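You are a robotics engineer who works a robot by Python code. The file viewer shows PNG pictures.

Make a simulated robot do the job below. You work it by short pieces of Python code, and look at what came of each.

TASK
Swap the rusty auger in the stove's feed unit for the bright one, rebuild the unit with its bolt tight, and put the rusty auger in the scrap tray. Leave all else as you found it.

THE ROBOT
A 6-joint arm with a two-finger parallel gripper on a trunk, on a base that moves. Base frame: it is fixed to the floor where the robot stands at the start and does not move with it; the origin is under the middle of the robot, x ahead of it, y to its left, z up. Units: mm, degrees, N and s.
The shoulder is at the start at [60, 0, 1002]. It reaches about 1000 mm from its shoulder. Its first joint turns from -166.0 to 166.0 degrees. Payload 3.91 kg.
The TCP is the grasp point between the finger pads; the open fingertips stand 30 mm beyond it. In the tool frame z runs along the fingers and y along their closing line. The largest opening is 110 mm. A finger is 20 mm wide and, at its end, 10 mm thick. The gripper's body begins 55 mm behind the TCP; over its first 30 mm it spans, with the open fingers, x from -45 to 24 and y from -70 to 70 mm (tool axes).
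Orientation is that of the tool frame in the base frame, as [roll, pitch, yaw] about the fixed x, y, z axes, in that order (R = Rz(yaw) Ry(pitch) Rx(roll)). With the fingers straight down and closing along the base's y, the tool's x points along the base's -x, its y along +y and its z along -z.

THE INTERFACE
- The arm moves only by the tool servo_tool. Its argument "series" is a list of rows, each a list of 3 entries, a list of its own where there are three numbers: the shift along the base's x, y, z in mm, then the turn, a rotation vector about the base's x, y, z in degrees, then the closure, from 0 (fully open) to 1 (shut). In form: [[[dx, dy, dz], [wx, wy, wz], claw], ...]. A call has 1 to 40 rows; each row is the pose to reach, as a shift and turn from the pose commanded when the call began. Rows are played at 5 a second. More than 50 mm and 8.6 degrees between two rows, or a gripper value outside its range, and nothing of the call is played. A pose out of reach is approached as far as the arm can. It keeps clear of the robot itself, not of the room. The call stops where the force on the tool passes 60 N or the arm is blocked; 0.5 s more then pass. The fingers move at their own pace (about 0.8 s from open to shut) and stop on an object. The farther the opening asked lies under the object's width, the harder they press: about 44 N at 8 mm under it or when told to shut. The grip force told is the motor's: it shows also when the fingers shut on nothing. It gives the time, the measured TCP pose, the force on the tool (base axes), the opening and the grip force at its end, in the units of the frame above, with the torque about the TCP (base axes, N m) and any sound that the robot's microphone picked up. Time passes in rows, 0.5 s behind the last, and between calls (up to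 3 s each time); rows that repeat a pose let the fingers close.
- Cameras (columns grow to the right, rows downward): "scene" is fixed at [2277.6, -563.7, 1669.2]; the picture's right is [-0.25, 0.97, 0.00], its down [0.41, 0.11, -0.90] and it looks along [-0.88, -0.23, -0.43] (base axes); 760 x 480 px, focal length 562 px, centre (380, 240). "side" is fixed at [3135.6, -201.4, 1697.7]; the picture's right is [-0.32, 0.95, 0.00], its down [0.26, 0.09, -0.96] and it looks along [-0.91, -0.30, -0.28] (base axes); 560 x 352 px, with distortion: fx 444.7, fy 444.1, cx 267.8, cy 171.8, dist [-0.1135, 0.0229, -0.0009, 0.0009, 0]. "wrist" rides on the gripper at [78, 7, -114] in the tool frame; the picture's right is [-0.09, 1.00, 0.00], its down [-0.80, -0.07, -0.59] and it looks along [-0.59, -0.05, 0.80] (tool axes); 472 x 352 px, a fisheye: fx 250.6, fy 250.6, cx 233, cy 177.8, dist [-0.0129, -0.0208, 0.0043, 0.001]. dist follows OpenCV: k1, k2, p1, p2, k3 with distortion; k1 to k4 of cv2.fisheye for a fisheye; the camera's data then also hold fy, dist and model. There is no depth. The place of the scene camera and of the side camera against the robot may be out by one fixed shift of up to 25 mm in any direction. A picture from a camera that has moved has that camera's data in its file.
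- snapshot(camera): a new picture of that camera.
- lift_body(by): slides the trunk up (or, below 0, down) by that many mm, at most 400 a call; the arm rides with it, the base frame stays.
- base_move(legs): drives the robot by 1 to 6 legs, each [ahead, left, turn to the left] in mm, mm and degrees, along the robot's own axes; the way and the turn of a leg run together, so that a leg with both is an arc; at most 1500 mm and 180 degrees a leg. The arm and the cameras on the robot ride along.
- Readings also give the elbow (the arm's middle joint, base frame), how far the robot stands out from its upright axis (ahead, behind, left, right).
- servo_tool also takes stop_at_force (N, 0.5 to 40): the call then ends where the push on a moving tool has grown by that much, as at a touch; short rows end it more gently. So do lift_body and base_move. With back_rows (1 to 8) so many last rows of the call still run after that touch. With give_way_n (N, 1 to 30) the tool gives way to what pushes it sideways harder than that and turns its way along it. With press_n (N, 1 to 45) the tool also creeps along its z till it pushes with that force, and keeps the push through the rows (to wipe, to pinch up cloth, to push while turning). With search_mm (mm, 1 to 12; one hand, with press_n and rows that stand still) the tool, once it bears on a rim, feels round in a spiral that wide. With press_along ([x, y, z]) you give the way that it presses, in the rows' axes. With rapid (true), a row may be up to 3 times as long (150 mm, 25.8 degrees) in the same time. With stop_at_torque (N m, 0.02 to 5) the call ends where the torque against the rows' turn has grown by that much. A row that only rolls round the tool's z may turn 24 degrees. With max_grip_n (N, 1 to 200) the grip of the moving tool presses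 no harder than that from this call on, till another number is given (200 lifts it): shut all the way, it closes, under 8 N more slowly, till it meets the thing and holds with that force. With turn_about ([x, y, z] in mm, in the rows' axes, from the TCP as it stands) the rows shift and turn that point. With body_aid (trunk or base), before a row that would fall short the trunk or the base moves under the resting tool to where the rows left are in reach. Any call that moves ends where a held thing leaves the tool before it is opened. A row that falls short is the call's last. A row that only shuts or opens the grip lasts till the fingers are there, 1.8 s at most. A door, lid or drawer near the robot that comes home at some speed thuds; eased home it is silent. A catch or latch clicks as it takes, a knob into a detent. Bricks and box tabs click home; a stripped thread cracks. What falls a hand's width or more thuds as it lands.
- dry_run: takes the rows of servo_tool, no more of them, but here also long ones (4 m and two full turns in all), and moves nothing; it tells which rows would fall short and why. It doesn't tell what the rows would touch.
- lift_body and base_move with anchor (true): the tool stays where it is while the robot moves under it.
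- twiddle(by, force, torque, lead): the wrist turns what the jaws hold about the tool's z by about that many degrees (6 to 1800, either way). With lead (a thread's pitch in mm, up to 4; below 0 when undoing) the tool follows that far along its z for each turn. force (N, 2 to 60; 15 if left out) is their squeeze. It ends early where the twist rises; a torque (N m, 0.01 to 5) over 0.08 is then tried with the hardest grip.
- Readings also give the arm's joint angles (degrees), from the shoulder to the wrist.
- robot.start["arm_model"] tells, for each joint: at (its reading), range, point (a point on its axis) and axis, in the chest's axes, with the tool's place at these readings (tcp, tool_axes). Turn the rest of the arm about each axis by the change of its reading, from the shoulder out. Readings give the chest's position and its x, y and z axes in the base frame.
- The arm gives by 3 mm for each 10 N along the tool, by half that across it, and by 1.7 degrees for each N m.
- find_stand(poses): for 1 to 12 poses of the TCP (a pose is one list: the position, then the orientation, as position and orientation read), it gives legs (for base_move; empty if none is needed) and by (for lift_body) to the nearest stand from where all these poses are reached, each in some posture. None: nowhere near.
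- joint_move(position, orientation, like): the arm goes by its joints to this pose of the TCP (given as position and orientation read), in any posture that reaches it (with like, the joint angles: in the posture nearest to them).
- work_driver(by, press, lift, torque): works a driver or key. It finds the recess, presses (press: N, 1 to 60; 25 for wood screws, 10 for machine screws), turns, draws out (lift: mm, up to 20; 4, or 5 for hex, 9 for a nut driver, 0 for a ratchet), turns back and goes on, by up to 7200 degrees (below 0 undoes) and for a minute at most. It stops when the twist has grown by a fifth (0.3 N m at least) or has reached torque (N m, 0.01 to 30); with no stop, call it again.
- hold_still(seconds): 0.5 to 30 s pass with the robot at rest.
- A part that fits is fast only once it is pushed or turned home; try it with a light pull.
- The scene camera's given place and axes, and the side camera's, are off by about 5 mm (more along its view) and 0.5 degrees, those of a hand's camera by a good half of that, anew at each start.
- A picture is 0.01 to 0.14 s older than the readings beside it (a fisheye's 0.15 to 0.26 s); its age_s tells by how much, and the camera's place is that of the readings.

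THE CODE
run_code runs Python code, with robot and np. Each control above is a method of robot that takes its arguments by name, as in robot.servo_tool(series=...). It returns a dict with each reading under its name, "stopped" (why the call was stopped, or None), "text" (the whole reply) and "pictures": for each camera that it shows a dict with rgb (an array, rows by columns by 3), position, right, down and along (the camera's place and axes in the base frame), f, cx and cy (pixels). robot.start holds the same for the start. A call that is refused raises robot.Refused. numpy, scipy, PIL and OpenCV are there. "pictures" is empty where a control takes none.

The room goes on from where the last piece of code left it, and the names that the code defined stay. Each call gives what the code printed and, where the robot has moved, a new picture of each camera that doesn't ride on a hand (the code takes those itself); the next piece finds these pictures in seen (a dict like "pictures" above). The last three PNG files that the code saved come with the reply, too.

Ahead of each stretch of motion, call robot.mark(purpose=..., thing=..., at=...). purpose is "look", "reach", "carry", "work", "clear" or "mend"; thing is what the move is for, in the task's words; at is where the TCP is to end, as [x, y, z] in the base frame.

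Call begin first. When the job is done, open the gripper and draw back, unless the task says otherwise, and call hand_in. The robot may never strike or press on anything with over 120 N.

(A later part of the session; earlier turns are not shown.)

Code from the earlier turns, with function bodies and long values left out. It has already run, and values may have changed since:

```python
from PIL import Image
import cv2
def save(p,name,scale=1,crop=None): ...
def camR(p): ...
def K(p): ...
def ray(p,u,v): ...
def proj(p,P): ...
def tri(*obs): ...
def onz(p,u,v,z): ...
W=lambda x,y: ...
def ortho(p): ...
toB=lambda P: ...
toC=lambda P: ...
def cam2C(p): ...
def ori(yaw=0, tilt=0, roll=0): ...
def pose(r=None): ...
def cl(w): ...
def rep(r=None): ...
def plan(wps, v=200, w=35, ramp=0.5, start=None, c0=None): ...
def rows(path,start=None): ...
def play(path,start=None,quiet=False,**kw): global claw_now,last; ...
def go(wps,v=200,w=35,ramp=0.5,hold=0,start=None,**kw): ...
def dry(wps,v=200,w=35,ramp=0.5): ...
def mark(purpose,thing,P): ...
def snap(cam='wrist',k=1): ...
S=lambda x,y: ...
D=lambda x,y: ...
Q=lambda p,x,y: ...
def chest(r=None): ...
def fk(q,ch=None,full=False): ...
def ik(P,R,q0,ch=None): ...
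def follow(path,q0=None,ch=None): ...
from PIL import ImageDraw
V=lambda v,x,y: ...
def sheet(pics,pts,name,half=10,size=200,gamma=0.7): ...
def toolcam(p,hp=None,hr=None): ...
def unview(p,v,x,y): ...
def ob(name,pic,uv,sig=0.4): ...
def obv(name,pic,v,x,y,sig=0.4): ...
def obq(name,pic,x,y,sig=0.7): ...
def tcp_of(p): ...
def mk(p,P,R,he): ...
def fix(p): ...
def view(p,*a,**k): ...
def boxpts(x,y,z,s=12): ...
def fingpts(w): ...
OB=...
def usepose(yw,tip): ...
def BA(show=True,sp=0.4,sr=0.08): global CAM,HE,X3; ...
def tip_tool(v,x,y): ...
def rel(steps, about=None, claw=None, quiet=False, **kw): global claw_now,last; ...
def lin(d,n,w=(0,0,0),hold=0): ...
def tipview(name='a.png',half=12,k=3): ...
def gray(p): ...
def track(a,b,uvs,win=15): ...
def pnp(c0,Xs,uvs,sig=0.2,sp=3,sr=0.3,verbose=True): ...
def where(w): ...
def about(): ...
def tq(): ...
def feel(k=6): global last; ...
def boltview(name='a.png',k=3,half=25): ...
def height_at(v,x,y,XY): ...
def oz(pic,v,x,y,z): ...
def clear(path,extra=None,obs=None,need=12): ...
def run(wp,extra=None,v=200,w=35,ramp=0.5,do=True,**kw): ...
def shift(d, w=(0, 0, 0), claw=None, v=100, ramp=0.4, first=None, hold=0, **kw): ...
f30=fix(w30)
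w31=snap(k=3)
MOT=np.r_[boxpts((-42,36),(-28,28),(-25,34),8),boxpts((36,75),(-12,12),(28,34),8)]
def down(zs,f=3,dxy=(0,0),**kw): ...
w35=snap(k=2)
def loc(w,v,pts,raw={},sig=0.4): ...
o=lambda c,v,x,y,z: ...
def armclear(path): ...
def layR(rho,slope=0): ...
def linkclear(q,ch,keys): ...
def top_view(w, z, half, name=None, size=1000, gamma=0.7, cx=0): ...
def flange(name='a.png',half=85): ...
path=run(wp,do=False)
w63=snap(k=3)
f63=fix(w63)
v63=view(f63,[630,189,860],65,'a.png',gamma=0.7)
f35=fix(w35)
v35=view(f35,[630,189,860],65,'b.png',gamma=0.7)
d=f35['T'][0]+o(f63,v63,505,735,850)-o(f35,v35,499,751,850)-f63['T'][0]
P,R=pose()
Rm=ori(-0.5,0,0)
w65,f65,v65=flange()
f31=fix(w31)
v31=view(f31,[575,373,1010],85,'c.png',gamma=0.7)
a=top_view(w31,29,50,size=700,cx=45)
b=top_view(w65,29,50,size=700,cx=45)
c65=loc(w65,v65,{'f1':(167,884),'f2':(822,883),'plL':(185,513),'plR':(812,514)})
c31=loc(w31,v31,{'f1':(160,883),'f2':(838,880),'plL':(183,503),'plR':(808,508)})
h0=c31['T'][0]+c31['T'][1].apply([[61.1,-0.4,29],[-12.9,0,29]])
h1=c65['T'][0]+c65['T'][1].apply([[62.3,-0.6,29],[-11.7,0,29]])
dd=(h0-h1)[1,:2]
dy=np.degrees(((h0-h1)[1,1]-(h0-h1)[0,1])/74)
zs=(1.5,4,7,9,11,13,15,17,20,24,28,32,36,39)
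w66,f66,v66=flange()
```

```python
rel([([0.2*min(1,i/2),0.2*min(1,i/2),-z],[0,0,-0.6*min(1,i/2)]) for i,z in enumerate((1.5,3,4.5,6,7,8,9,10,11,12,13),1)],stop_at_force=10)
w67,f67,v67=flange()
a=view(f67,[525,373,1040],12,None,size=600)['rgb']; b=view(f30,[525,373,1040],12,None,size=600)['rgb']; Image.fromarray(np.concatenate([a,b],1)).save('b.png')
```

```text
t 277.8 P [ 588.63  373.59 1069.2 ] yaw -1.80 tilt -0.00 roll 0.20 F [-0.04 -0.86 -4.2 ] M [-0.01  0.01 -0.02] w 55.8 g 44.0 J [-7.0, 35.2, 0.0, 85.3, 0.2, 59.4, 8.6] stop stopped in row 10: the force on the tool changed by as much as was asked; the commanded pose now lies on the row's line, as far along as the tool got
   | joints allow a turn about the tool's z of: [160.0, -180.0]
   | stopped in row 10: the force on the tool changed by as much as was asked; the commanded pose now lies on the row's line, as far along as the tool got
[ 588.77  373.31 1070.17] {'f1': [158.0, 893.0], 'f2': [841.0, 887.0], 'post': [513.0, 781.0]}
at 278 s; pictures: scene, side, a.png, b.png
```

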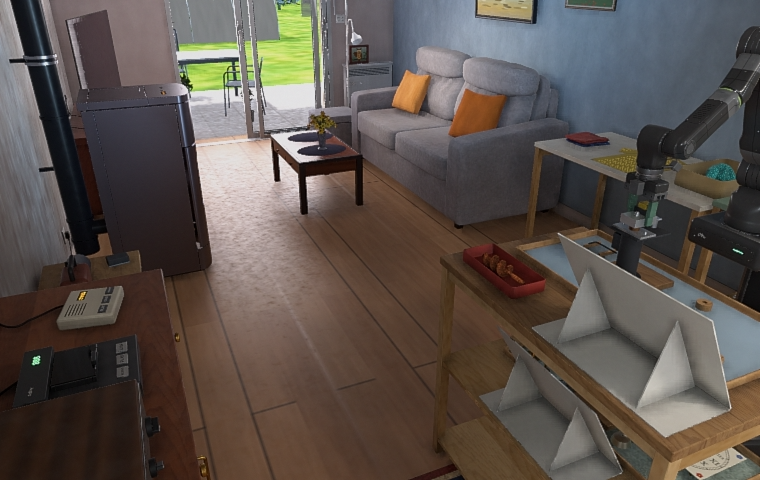

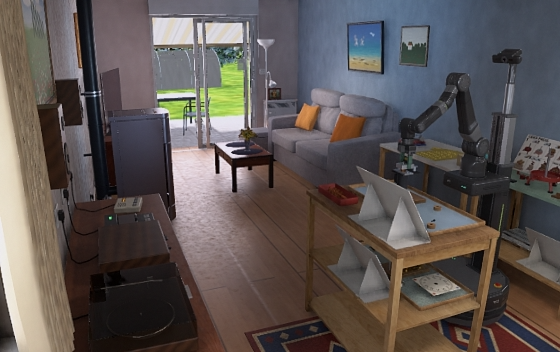

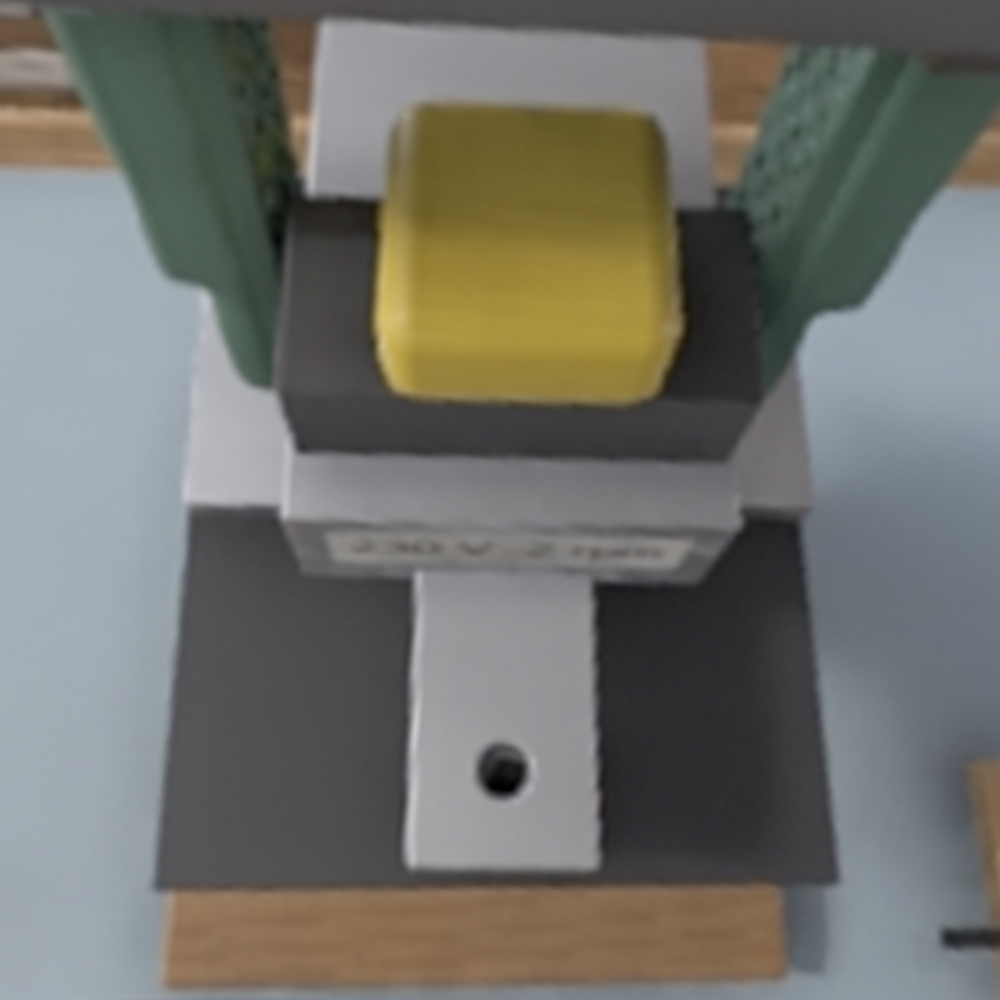

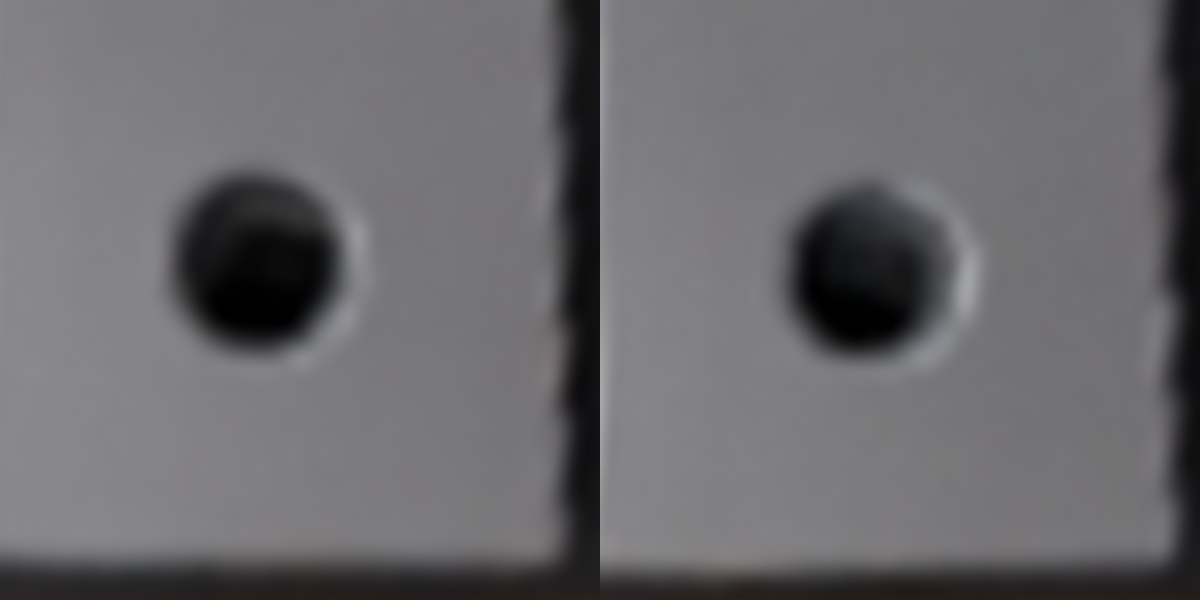

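```python
rel(lin([0,-0.2,0],2,[0,0,0.45]))
w68,f68,v68=flange()
a=view(f68,[525,373,1040],12,None,size=600)['rgb']; Image.fromarray(np.concatenate([a,b],1)).save('b.png')
```

```text
t 278.4 P [ 588.66  373.95 1069.2 ] yaw -1.30 tilt 0.10 roll 0.20 F [-0.44  0.09 -3.9 ] M [ 0.02 -0.14  0.03] w 55.8 g 43.5 J [-7.1, 35.2, 0.0, 85.3, 0.2, 59.4, 8.1] stop None
   | joints allow a turn about the tool's z of: [160.0, -180.0]
[ 588.88  373.2  1069.32] {'f1': [158.0, 892.0], 'f2': [842.0, 888.0], 'post': [512.0, 781.0]}
at 278 s; pictures: scene, side, a.png, b.png
```

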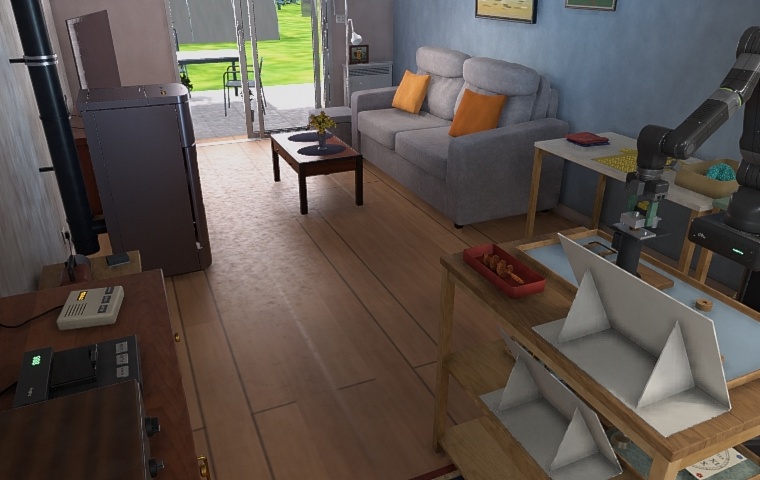

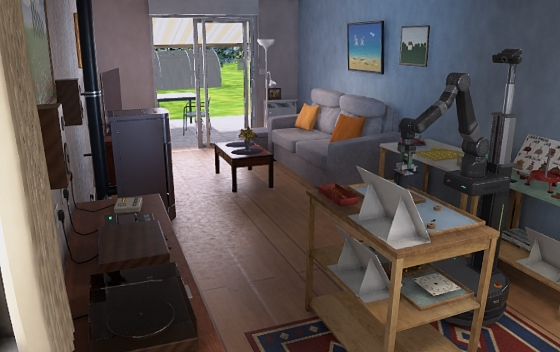

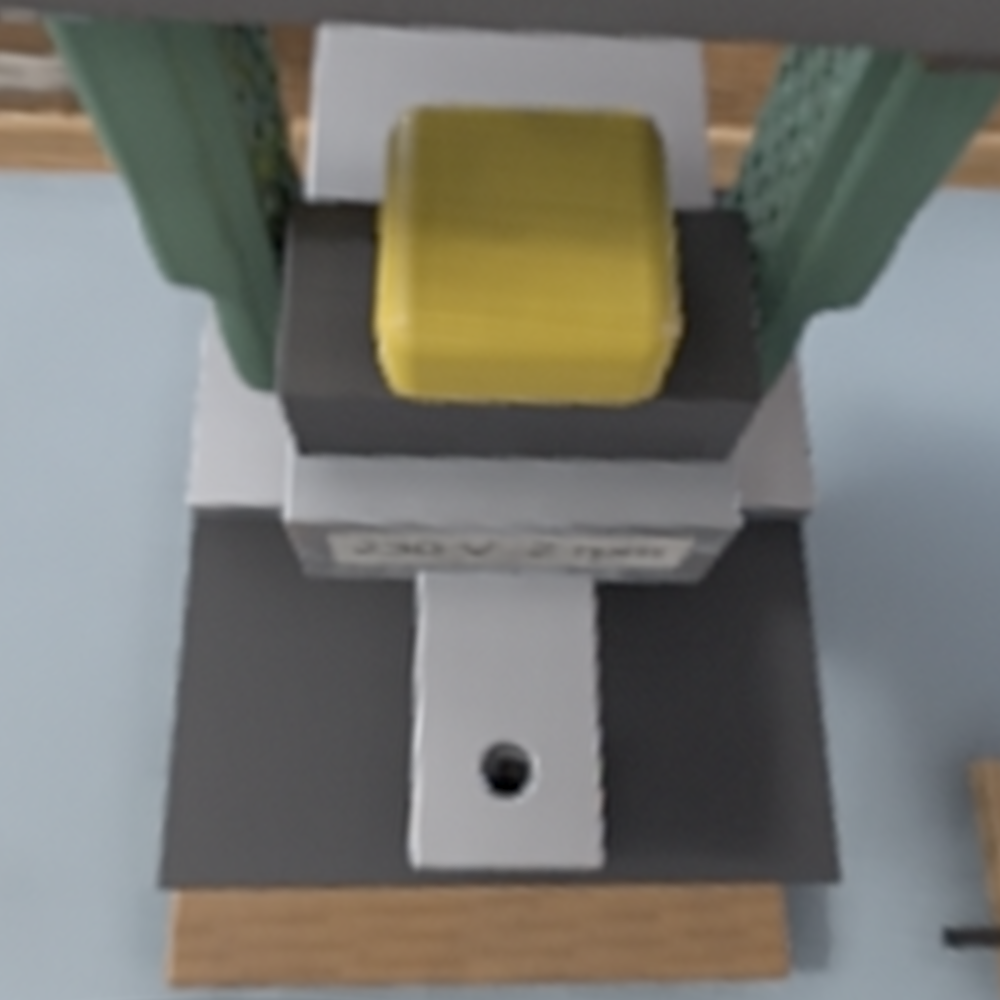

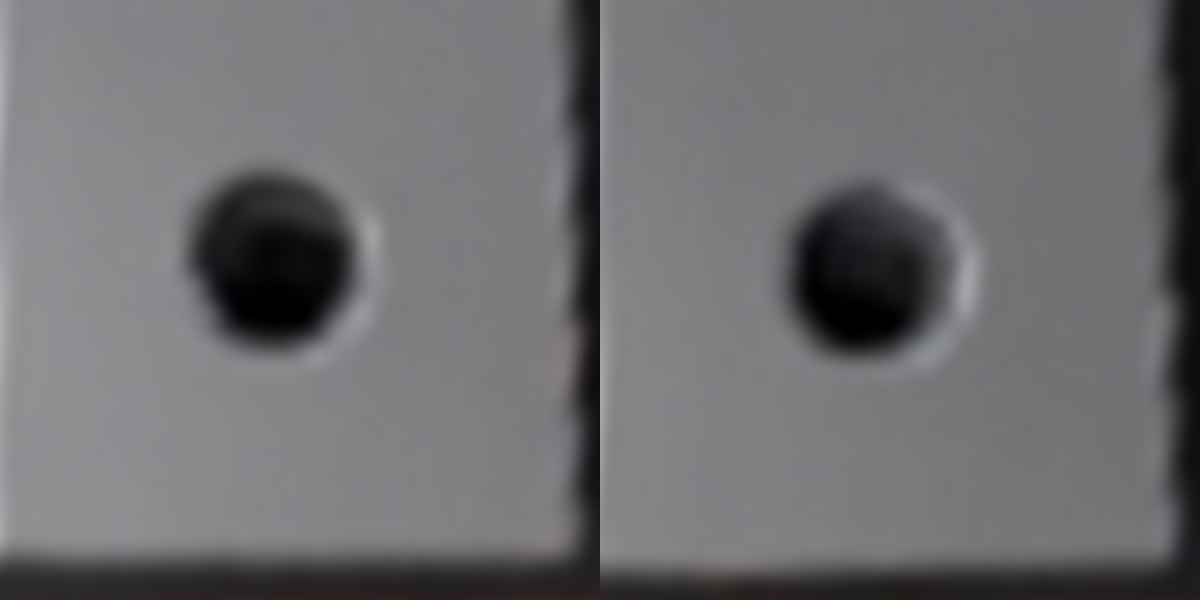

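```python
rel(lin([0,-0.1,0],2,[0,0,0.5]))
w69,f69,v69=flange()
a=view(f69,[525,373,1040],12,None,size=600)['rgb']; Image.fromarray(np.concatenate([a,b],1)).save('b.png')
```

```text
t 279.7 P [ 588.34  373.55 1069.2 ] yaw -0.80 tilt -0.00 roll 0.10 F [ 0.53  0.35 -1.3 ] M [ 0.03  0.   -0.01] w 55.8 g 43.9 J [-7.0, 35.2, 0.0, 85.3, 0.2, 59.3, 7.5] stop None
   | joints allow a turn about the tool's z of: [160.0, -180.0]
[ 588.22  373.17 1068.97] {'f1': [157.0, 892.0], 'f2': [842.0, 888.0], 'post': [511.0, 780.0]}
at 280 s; pictures: scene, side, a.png, b.png
```

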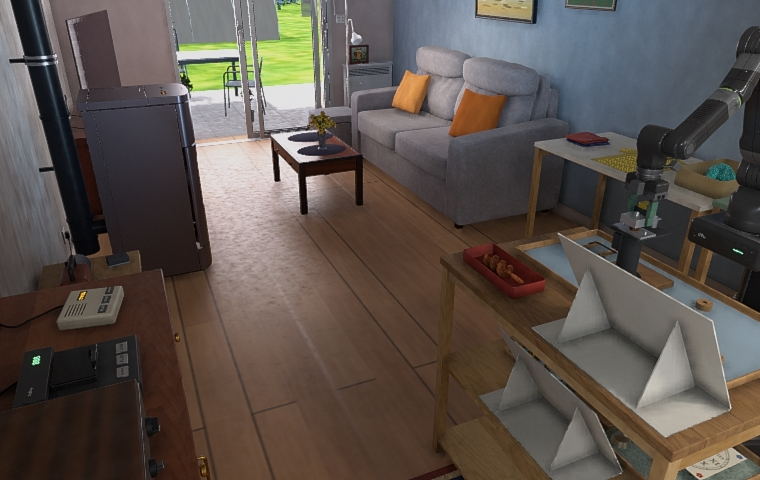

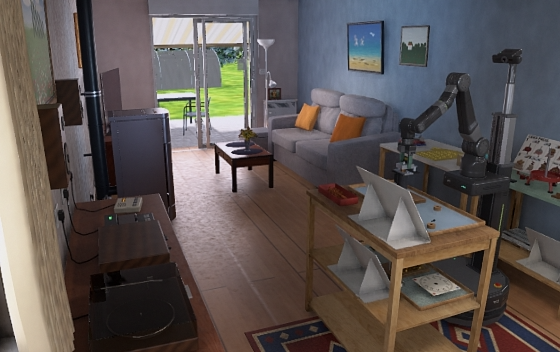

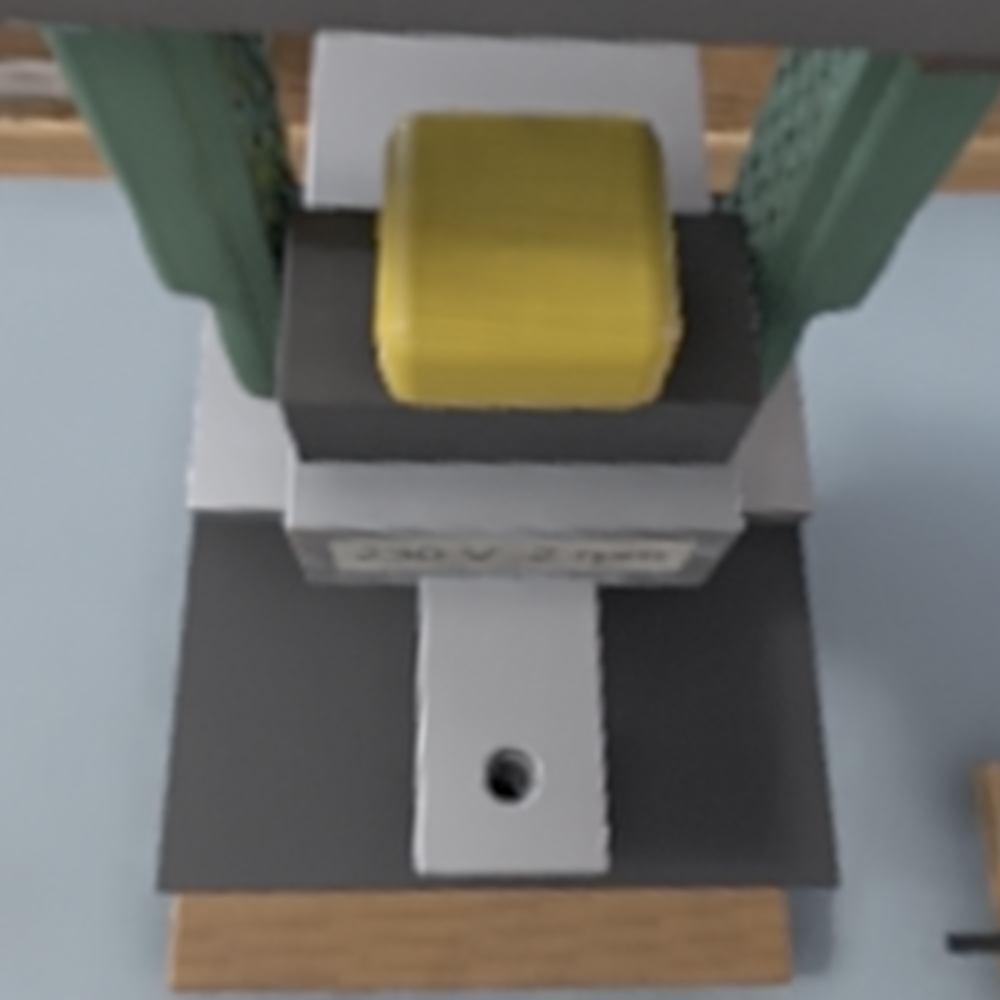

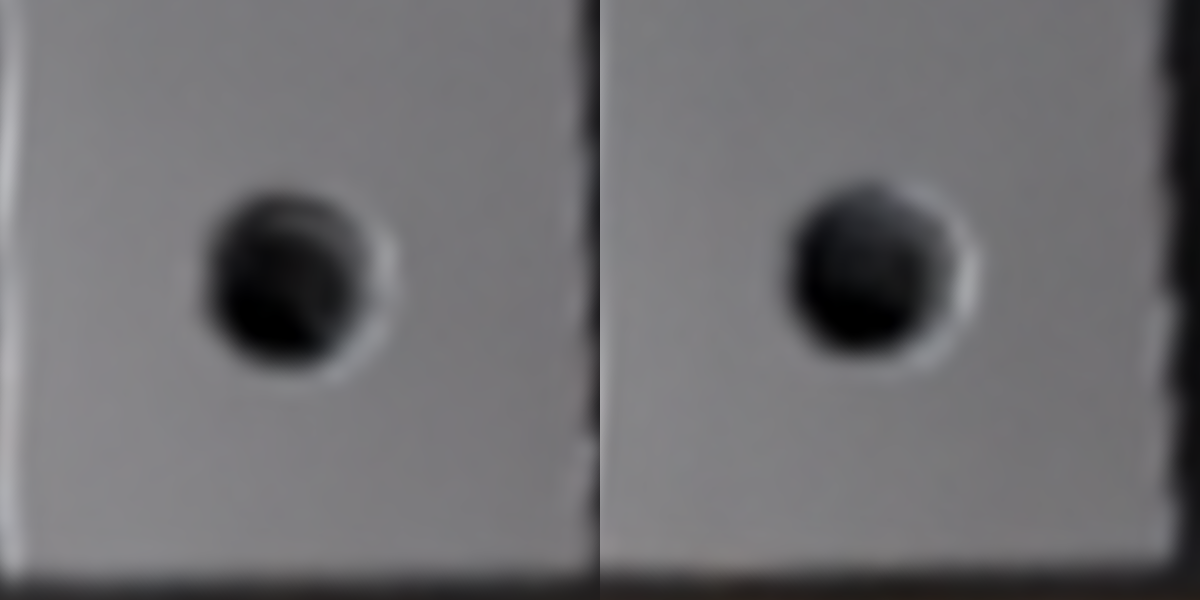

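```python
P,R=pose(); mark('clear','gear motor',P+[0,0,75])
rel([([0,0,0],[0,0,0])],claw=cl(72))
w70,f70,v70=flange('c.png')
a=view(f70,[525,373,1040],12,None,size=600)['rgb']; Image.fromarray(np.concatenate([a,b],1)).save('b.png')
def plan_view(c,ctr,half,size=500,gamma=0.8):
    g=(np.arange(size)-size/2)*2*half/size; Xg,Yg=np.meshgrid(g,g)
    uv=proj(c,np.c_[ctr[0]-Yg.ravel(),ctr[1]-Xg.ravel(),np.full(size*size,ctr[2])]).astype(np.float32).reshape(size,size,2)
    return (255*np.clip(cv2.remap(np.asarray(c['rgb'],np.float32),uv[...,0],uv[...,1],cv2.INTER_LANCZOS4)/255,0,1)**gamma).astype(np.uint8)
Image.fromarray(np.concatenate([plan_view(c,[645,698,850],25) for c in (CAM['w48'],CAM['w36'],f70)],1)).save('a.png')
```

```text
t 281.0 P [ 588.24  373.26 1069.4 ] yaw -0.80 tilt -0.10 roll 0.10 F [-0.22 -0.59  0.2 ] M [-0.   -0.02 -0.01] w 71.7 g 0.1 J [-7.0, 35.3, 0.0, 85.3, 0.2, 59.5, 7.5] stop None
   | mean force: [-0.56, 0.11, -1.28]
   | joints allow a turn about the tool's z of: [160.0, -180.0]
[ 588.12  372.87 1069.18] {'f1': [157.0, 892.0], 'f2': [842.0, 888.0], 'post': [511.0, 780.0]}
at 281 s; pictures: scene, side, c.png, b.png, a.png
```

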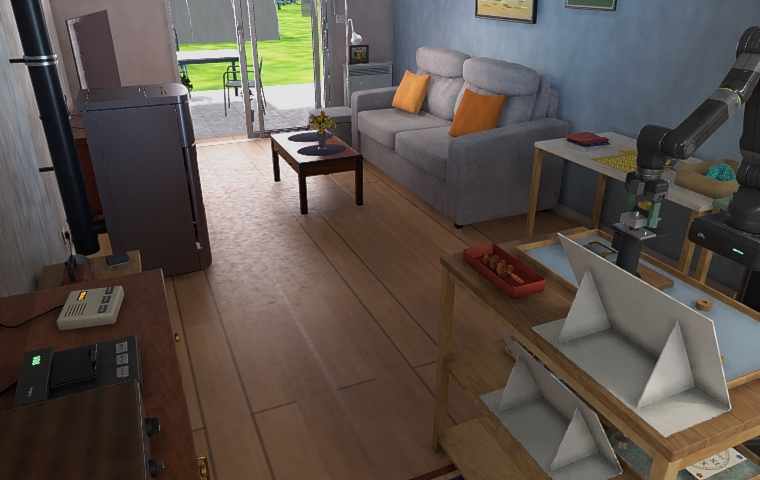

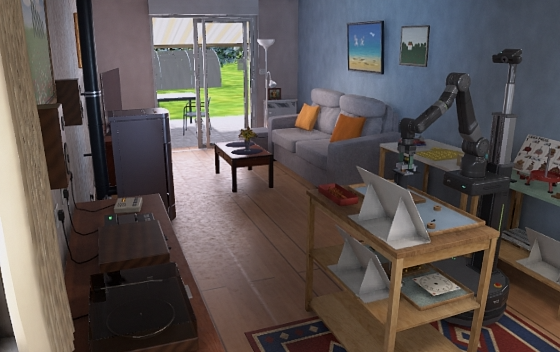

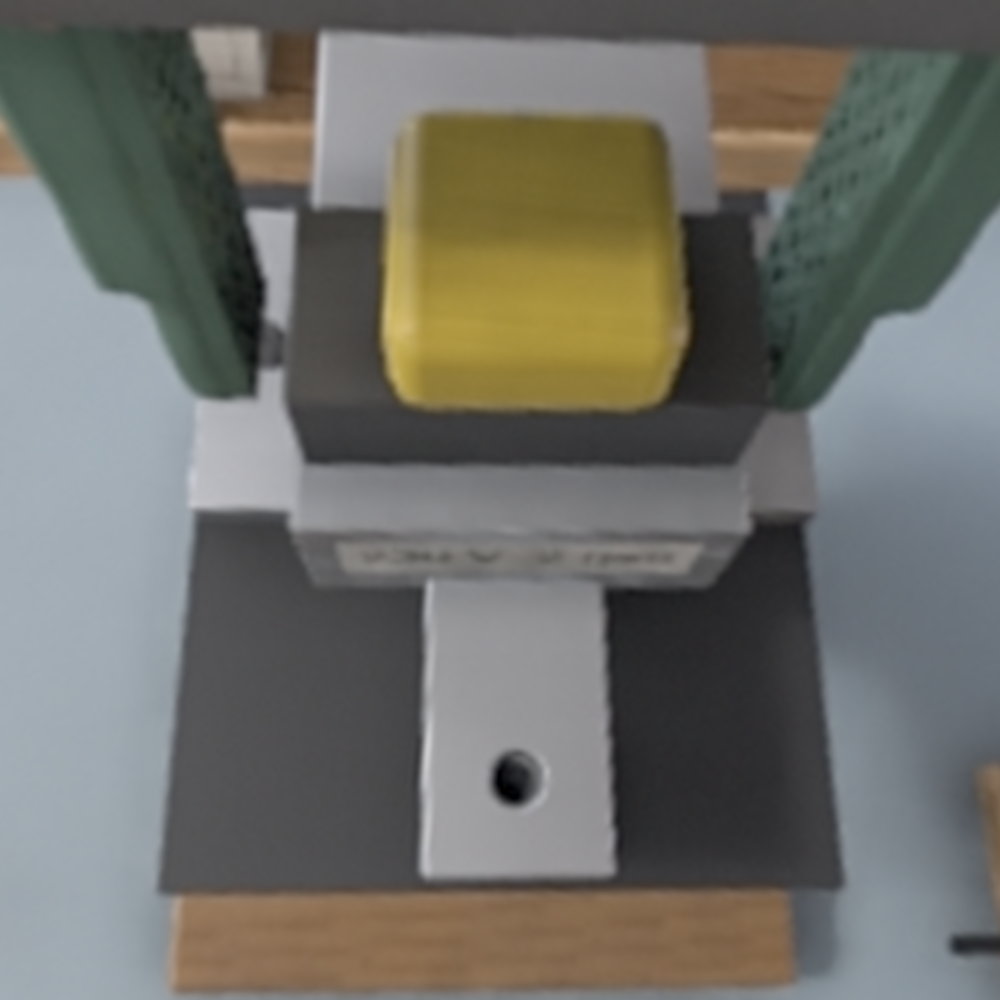

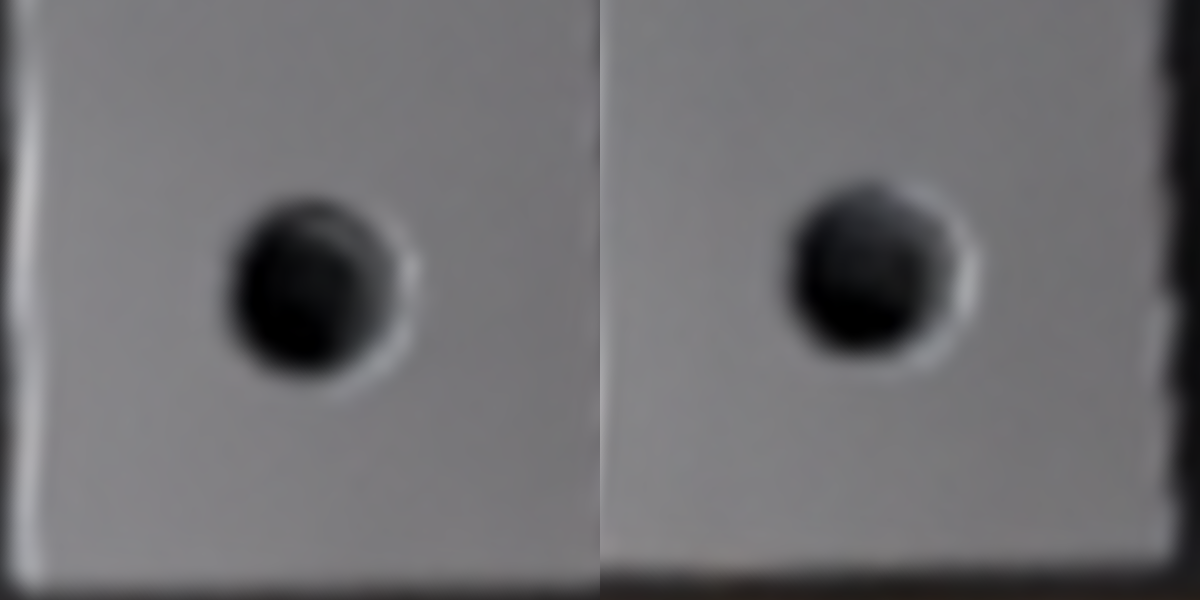

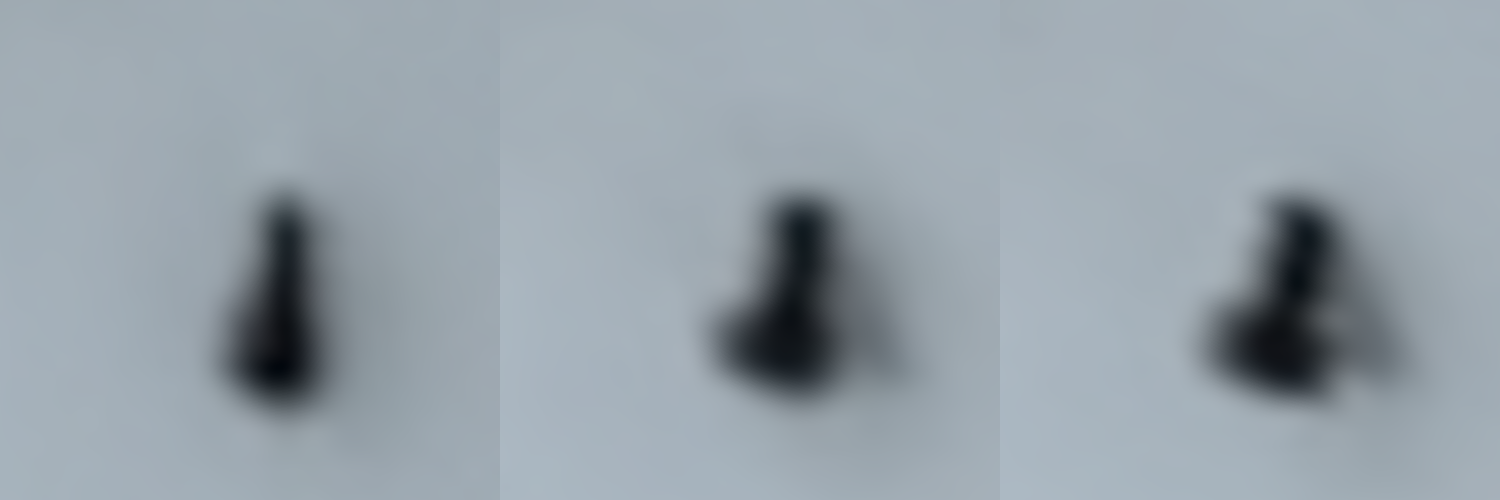

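```python
OB['motor']=((556,595),(343,404),(1060,1096)); OB['gear']=((550,629),(345,401),(1020,1061)); OB['bolt']=((512,552),(360,386),(1010,1041))
Rp=ori(177,-54); CC=np.array([-9.5,0,30]); Pp=np.array([635.8,695.5,846.4])-Rp.apply(CC); print(Pp,Rp.apply([0,0,1]),Rp.apply([1,0,0]))
P,R=pose(); mark('reach','bolt',Pp)
wp=[(P+[0,0,80],R,cl(72)),([610,570,1135],ori(88,0,-27),cl(40)),(Pp+[0,0,145+30],Rp,cl(22))]
path=run(wp,w=40,do=False); armclear(path); Qs=follow(path); print(Qs.round(0)[::3])
cp,cR=chest(); print(ik(Pp,Rp,Qs[-1,:7],(cp-[0,0,145],cR))); clear([(Pp+[0,0,z],Rp,cl(22)) for z in (0,30,80,130)])
```

```text
[617.14 696.48 871.72] [ 0.81 -0.04 -0.59] [ 0.59 -0.03  0.81]
28 rows; clearance (body,fingers,held): {'flange': [(110, 0), (25, 0)], 'tube': [(132, 0), (47, 0)], 'bolt': [(92, 0), (34, 0)], 'motor': [(36, 0), (4, 2)], 'shaft': [(60, 0), (26, 0)], 'gear': [(71, 0), (7, 0)]}
J min [ -40.   28.    0.   81. -106.   33.  -42.    0.] max [ -7.  45.   0. 100.   1.  68.   7.   0.]
arm links: {}
[[  -7.   34.    0.   85.    1.   60.    7.    0.]
 [  -9.   29.    0.   81.   -1.   68.    4.    0.]
 [ -17.   28.    0.   84.   -8.   61.   -7.    0.]
 [ -24.   28.    0.   87.  -14.   53.  -19.    0.]
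 [ -29.   28.    0.   90.  -20.   44.  -31.    0.]
 [ -34.   30.    0.   92.  -30.   38.  -40.    0.]
 [ -38.   34.    0.   96.  -51.   35.  -40.    0.]
 [ -40.   38.    0.   99.  -73.   33.  -39.    0.]
 [ -40.   43.    0.  100.  -95.   34.  -40.    0.]
 [ -40.   45.    0.  100. -106.   35.  -42.    0.]]
(array([ -39.62,   48.66,    0.  ,   99.94, -111.32,   35.83,  -35.96]), np.float64(0.005388013262811147))
4 rows; clearance (body,fingers,held): {'table': [(22, 0), (0, 0)], 'ring': [(107, 0), (32, 0)]}
at 281 s; pictures: scene, side
```

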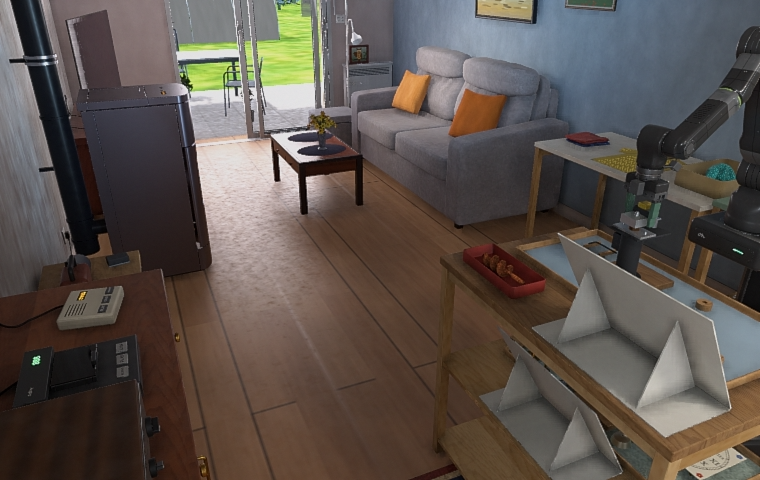

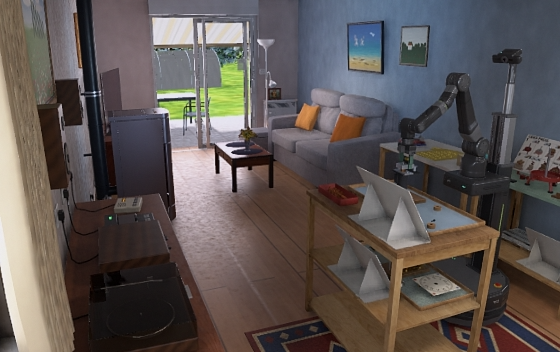

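```python
wp[0]=(P+[0,0,95],R,cl(72))
run(wp,w=40)
last=robot.lift_body(by=-145); rep()
w71=snap(k=3); f71=fix(w71); print(f71['T'][0]); v71=view(f71,[640,695.5,850],30,'a.png',gamma=0.8)
Image.fromarray(plan_view(f71,[640,695,850],20,800)).save('b.png')
```

```text
28 rows; clearance (body,fingers,held): {'flange': [(110, 0), (25, 0)], 'tube': [(132, 0), (47, 0)], 'bolt': [(92, 0), (34, 0)], 'motor': [(36, 0), (5, 0)], 'shaft': [(60, 0), (26, 0)], 'gear': [(71, 0), (7, 0)]}
J min [ -40.   27.    0.   80. -106.   33.  -42.    0.] max [ -7.  45.   0. 100.   1.  70.   7.   0.]
t 287.8 P [ 616.7   696.26 1045.6 ] yaw 177.00 tilt -53.80 roll 0.00 F [ 0.31 -0.25  0.5 ] M [0.04 0.03 0.01] w 21.8 g 0.0 J [-40.1, 45.4, 0.0, 100.4, -106.1, 34.8, -41.9] stop None
   | joints allow a turn about the tool's z of: [210.0, -130.0]
t 290.1 P [616.82 696.42 901.1 ] yaw 177.10 tilt -53.80 roll 0.00 F [0.27 0.17 0.9 ] M [-0.01  0.02  0.02] w 21.8 g 0.0 J [-40.1, 45.4, 0.0, 100.4, -106.1, 34.8, -41.9] stop None
[616.06 695.49 901.19]
at 290 s; pictures: scene, side, a.png, b.png
```

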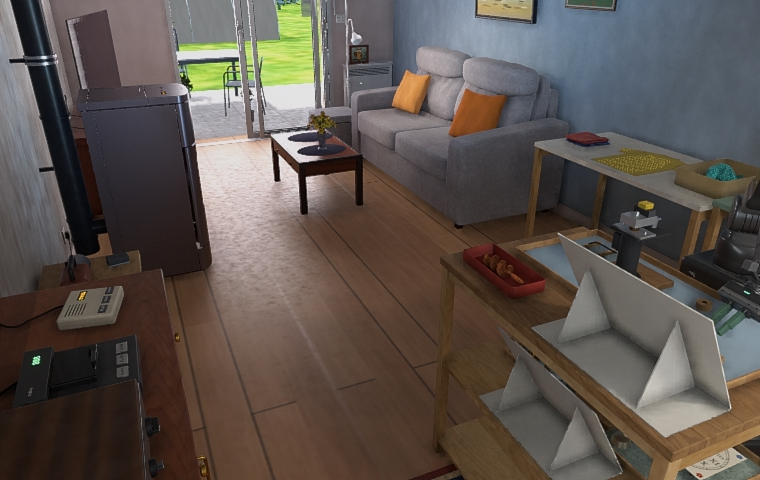

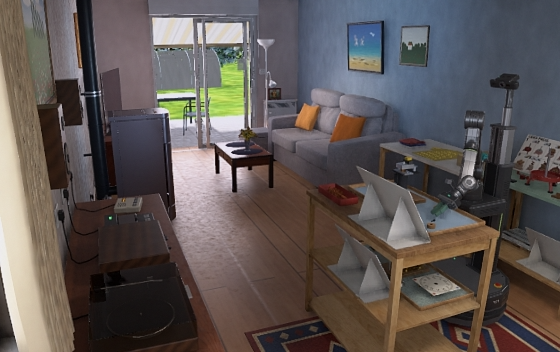

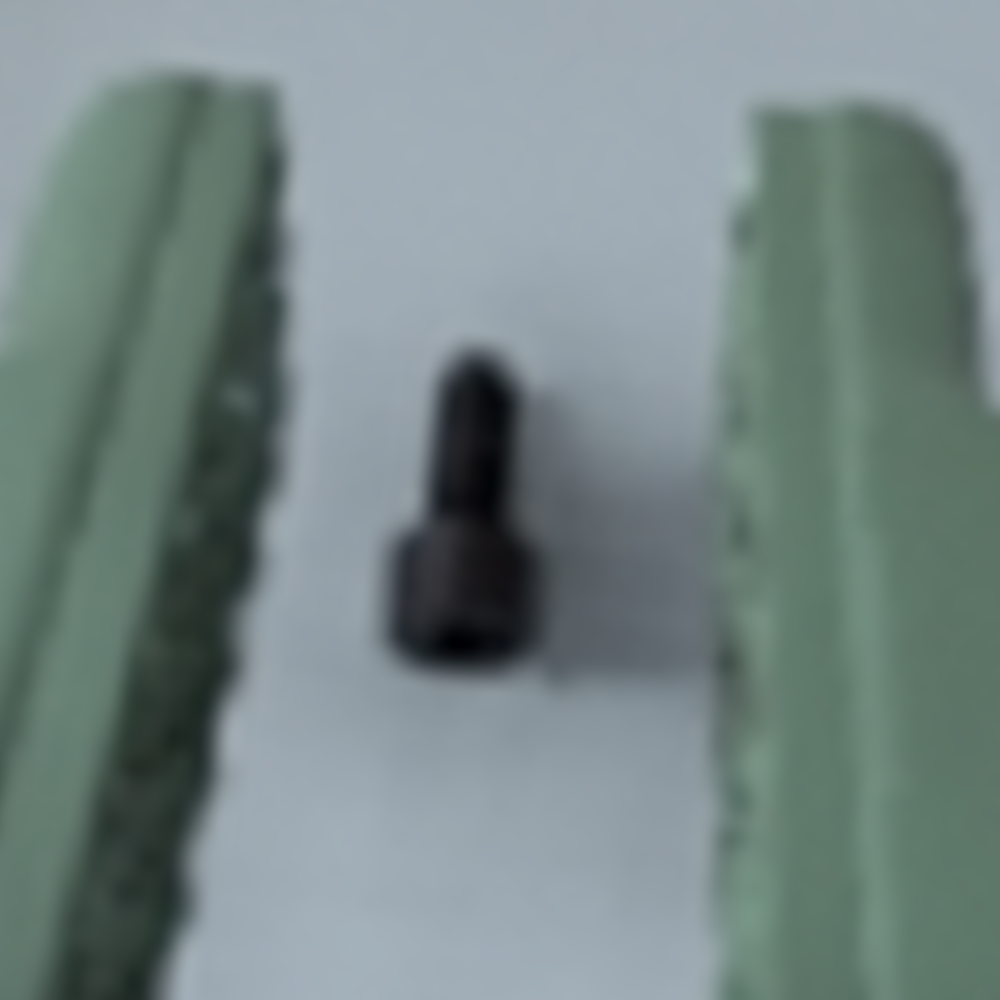

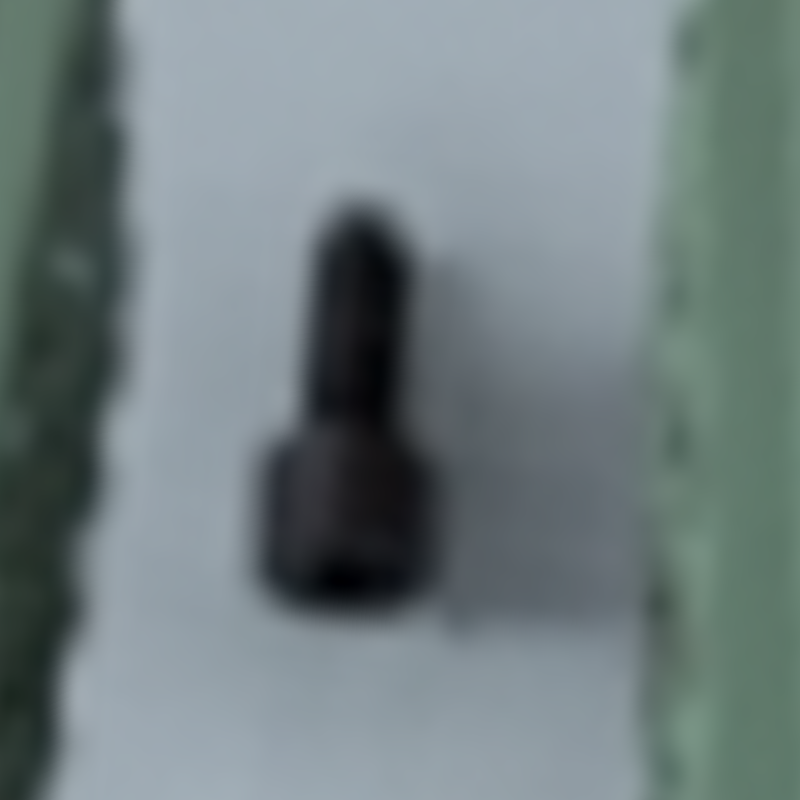

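```python
P,R=f71['T']; d=np.array([635.4,697.6,846.4])-R.apply(CC)-P; print(d)
down([4,9,14,19,23,25.5,27,28,28.8,29.6,30.4,31.2,32,32.8],2.5,dxy=d[:2],claw=cl(17))
w72=snap(k=3); f72=fix(w72); P,R=f72['T']; cw=P+R.apply(CC); print(cw)
im=Image.fromarray(plan_view(f72,[cw[0],cw[1],cw[2]+4],20,800)); dr=ImageDraw.Draw(im); dr.line([150,400,650,400],fill=(255,0,0)); dr.line([400,100,400,700],fill=(255,0,0)); im.save('a.png')
```

```text
[  0.78   3.03 -29.4 ]
t 293.4 P [617.5  699.84 872.2 ] yaw 177.22 tilt -53.80 roll 0.06 F [-1.   -0.61  0.  ] M [-0.    0.01  0.01] w 16.5 g 0.0 J [-39.7, 49.0, 0.0, 99.9, -110.6, 35.6, -36.7] stop stopped in row 13: the force on the tool changed by as much as was asked; the commanded pose now lies on the row's line, as far along as the tool got
   | joints allow a turn about the tool's z of: [210.0, -130.0]
   | stopped in row 13: the force on the tool changed by as much as was asked; the commanded pose now lies on the row's line, as far along as the tool got
[635.71 698.64 846.67]
at 293 s; pictures: scene, side, a.png
```

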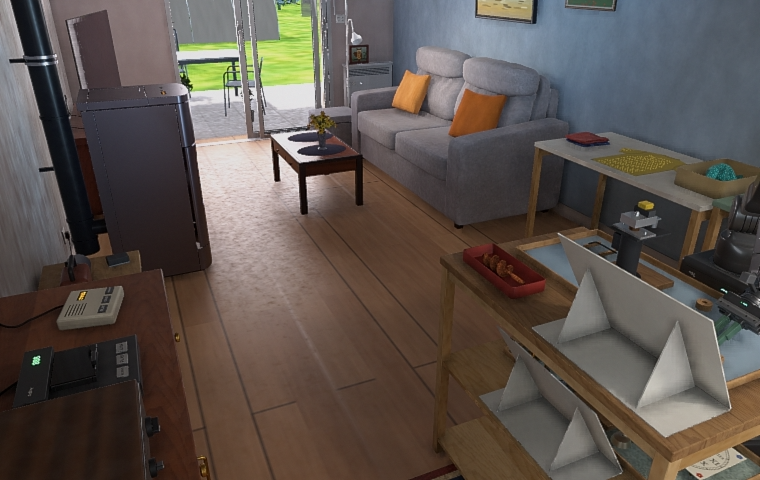

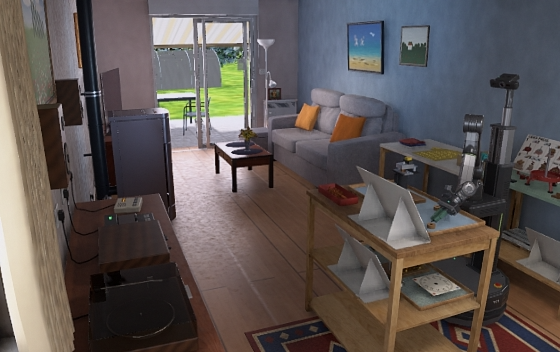

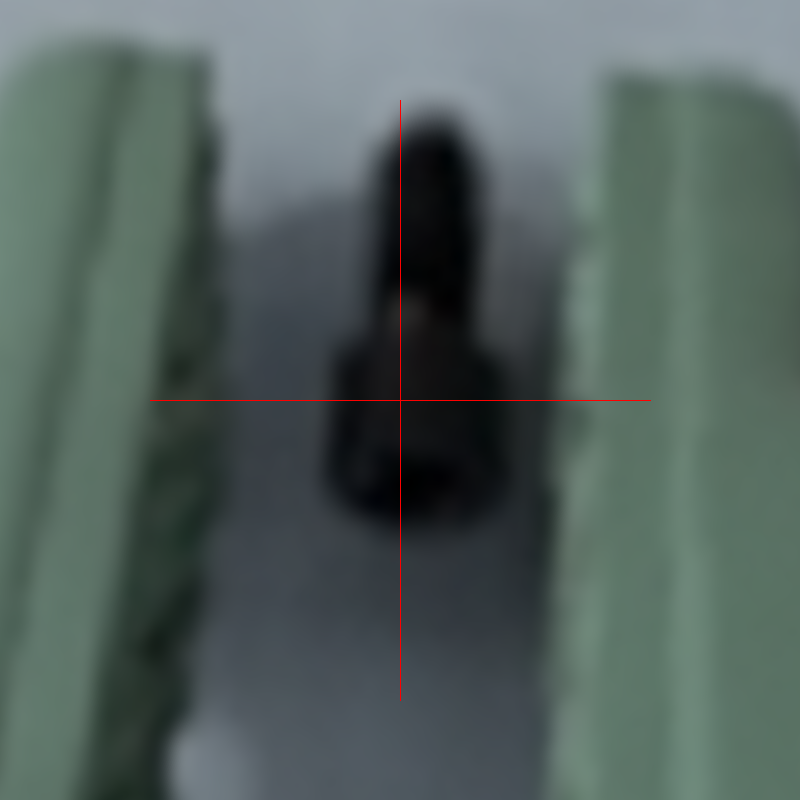

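```python
rel([([0,-0.7,0.1],[0,0,0])]*3,claw=1.0,max_grip_n=22)
w73=snap(k=3); f73=fix(w73); P,R=f73['T']; cw=P+R.apply(CC); print(cw)
a=plan_view(f73,[cw[0],cw[1],cw[2]+4],20,600)
mark('carry','bolt into the tab',[518,373,1080])
if 7.5<last['grip_width']<10 and last['gripper_force']>10:
    rel([([0,0,z],[0,0,0]) for z in (3,10,22,32)])
w74=snap(k=3); f74=fix(w74); P,R=f74['T']; cw=P+R.apply(CC)
Image.fromarray(np.concatenate([a,plan_view(f74,[cw[0],cw[1],cw[2]+4],20,600)],1)).save('a.png')
```

```text
t 294.7 P [616.94 698.49 870.7 ] yaw 176.98 tilt -53.70 roll 0.24 F [-1.08  0.09  2.5 ] M [ 0.02 -0.07 -0.02] w 8.7 g 29.5 J [-39.7, 49.0, 0.0, 100.0, -110.8, 35.6, -36.7] stop None
   | mean force: [-0.2, 0.41, 2.38]
   | joints allow a turn about the tool's z of: [210.0, -130.0]
[634.89 697.37 845.94]
t 296.0 P [617.01 699.71 903.1 ] yaw 177.18 tilt -53.70 roll 0.24 F [ 0.05 -1.06  0.5 ] M [ 0.05 -0.02 -0.04] w 8.7 g 29.8 J [-40.5, 45.5, 0.0, 99.8, -104.6, 34.9, -43.3] stop None
   | joints allow a turn about the tool's z of: [210.0, -130.0]
at 296 s; pictures: scene, side, a.png
```

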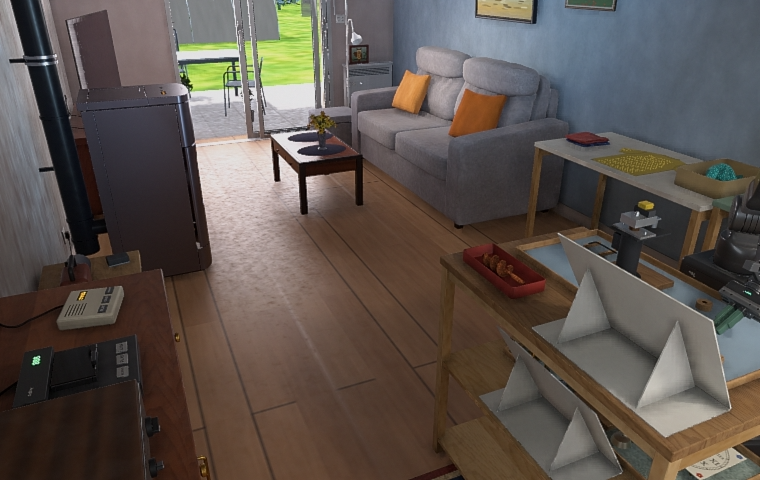

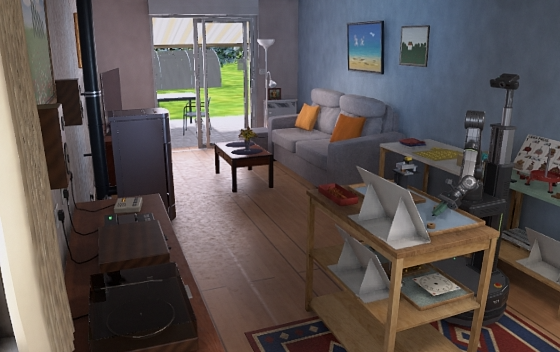

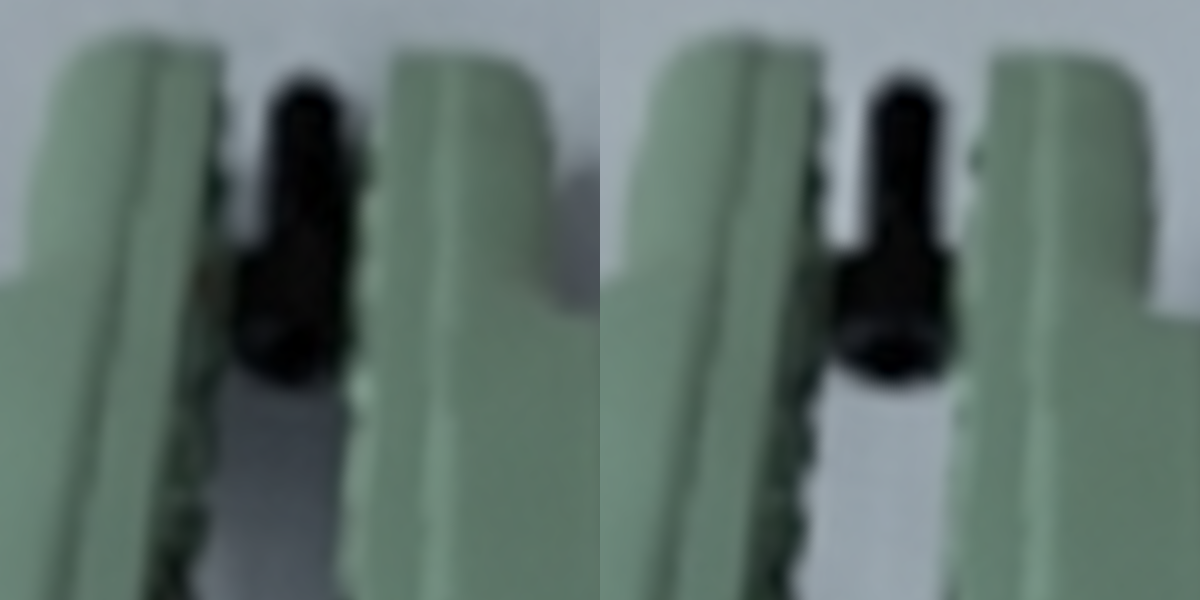

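```python
BH=np.array([-6.3,0,26.7]); BP=np.array([1.5,0,41.6]); Ri=ori(0,27.7); hole=np.array([525.1,372.5,1040.]); Pi=hole+[0,0,8]-Ri.apply(BP); print(Pi)
P,R=pose()
wp=[([575,570,1080],ori(90,0,-25),1),(Pi+[-8,25,45],ori(8,27),1),(Pi+[0,0,15],Ri,1,100),(Pi,Ri,1,60)]
path=run(wp,np.array([BP]),w=40,do=False); armclear(path); play(path)
def ptview(name='a.png',half=22):
    w=snap(k=3); f=fix(w); P,R=f['T']; v=view(f,P+R.apply(BP),half,name,up=[0,0,1],gamma=0.7); print('point',P+R.apply(BP),'hole pred',proj(v,hole),'head',proj(v,P+R.apply(BH))); return w,f,v
w75,f75,v75=ptview(half=30); save(w75,'b.png',2.5)
```

```text
[ 507.09  372.5  1085.53]
28 rows; clearance (body,fingers,held): {'flange': [(113, 27), (32, 27), (26, 27)], 'bolt': [(96, 27), (13, 27), (7, 27)], 'table': [(57, 0), (35, 0), (37, 0)], 'ring': [(128, 0), (49, 0), (48, 0)], 'motor': [(68, 27), (23, 21), (31, 25)], 'gear': [(96, 27), (20, 27), (24, 26)]}
J min [ -42.    2.    0.   88. -103.   34.  -52.    0.] max [-10.  45.   0. 102.  -3.  54.  13.   0.]
arm links: {'table': 97, 'rim': 78}
t 302.4 P [ 507.38  370.88 1086.5 ] yaw -0.19 tilt 27.60 roll -0.18 F [-0.61  1.   -0.5 ] M [-0.04  0.02  0.  ] w 8.7 g 28.7 J [-10.5, 4.3, 0.0, 102.1, -6.9, 46.7, 14.1] stop None
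   | joints allow a turn about the tool's z of: [150.0, -180.0]
point [ 525.64  370.6  1049.1 ] hole pred [[469.63 625.75]] head [[498.9 259. ]]
at 302 s; pictures: scene, side, a.png, b.png
```

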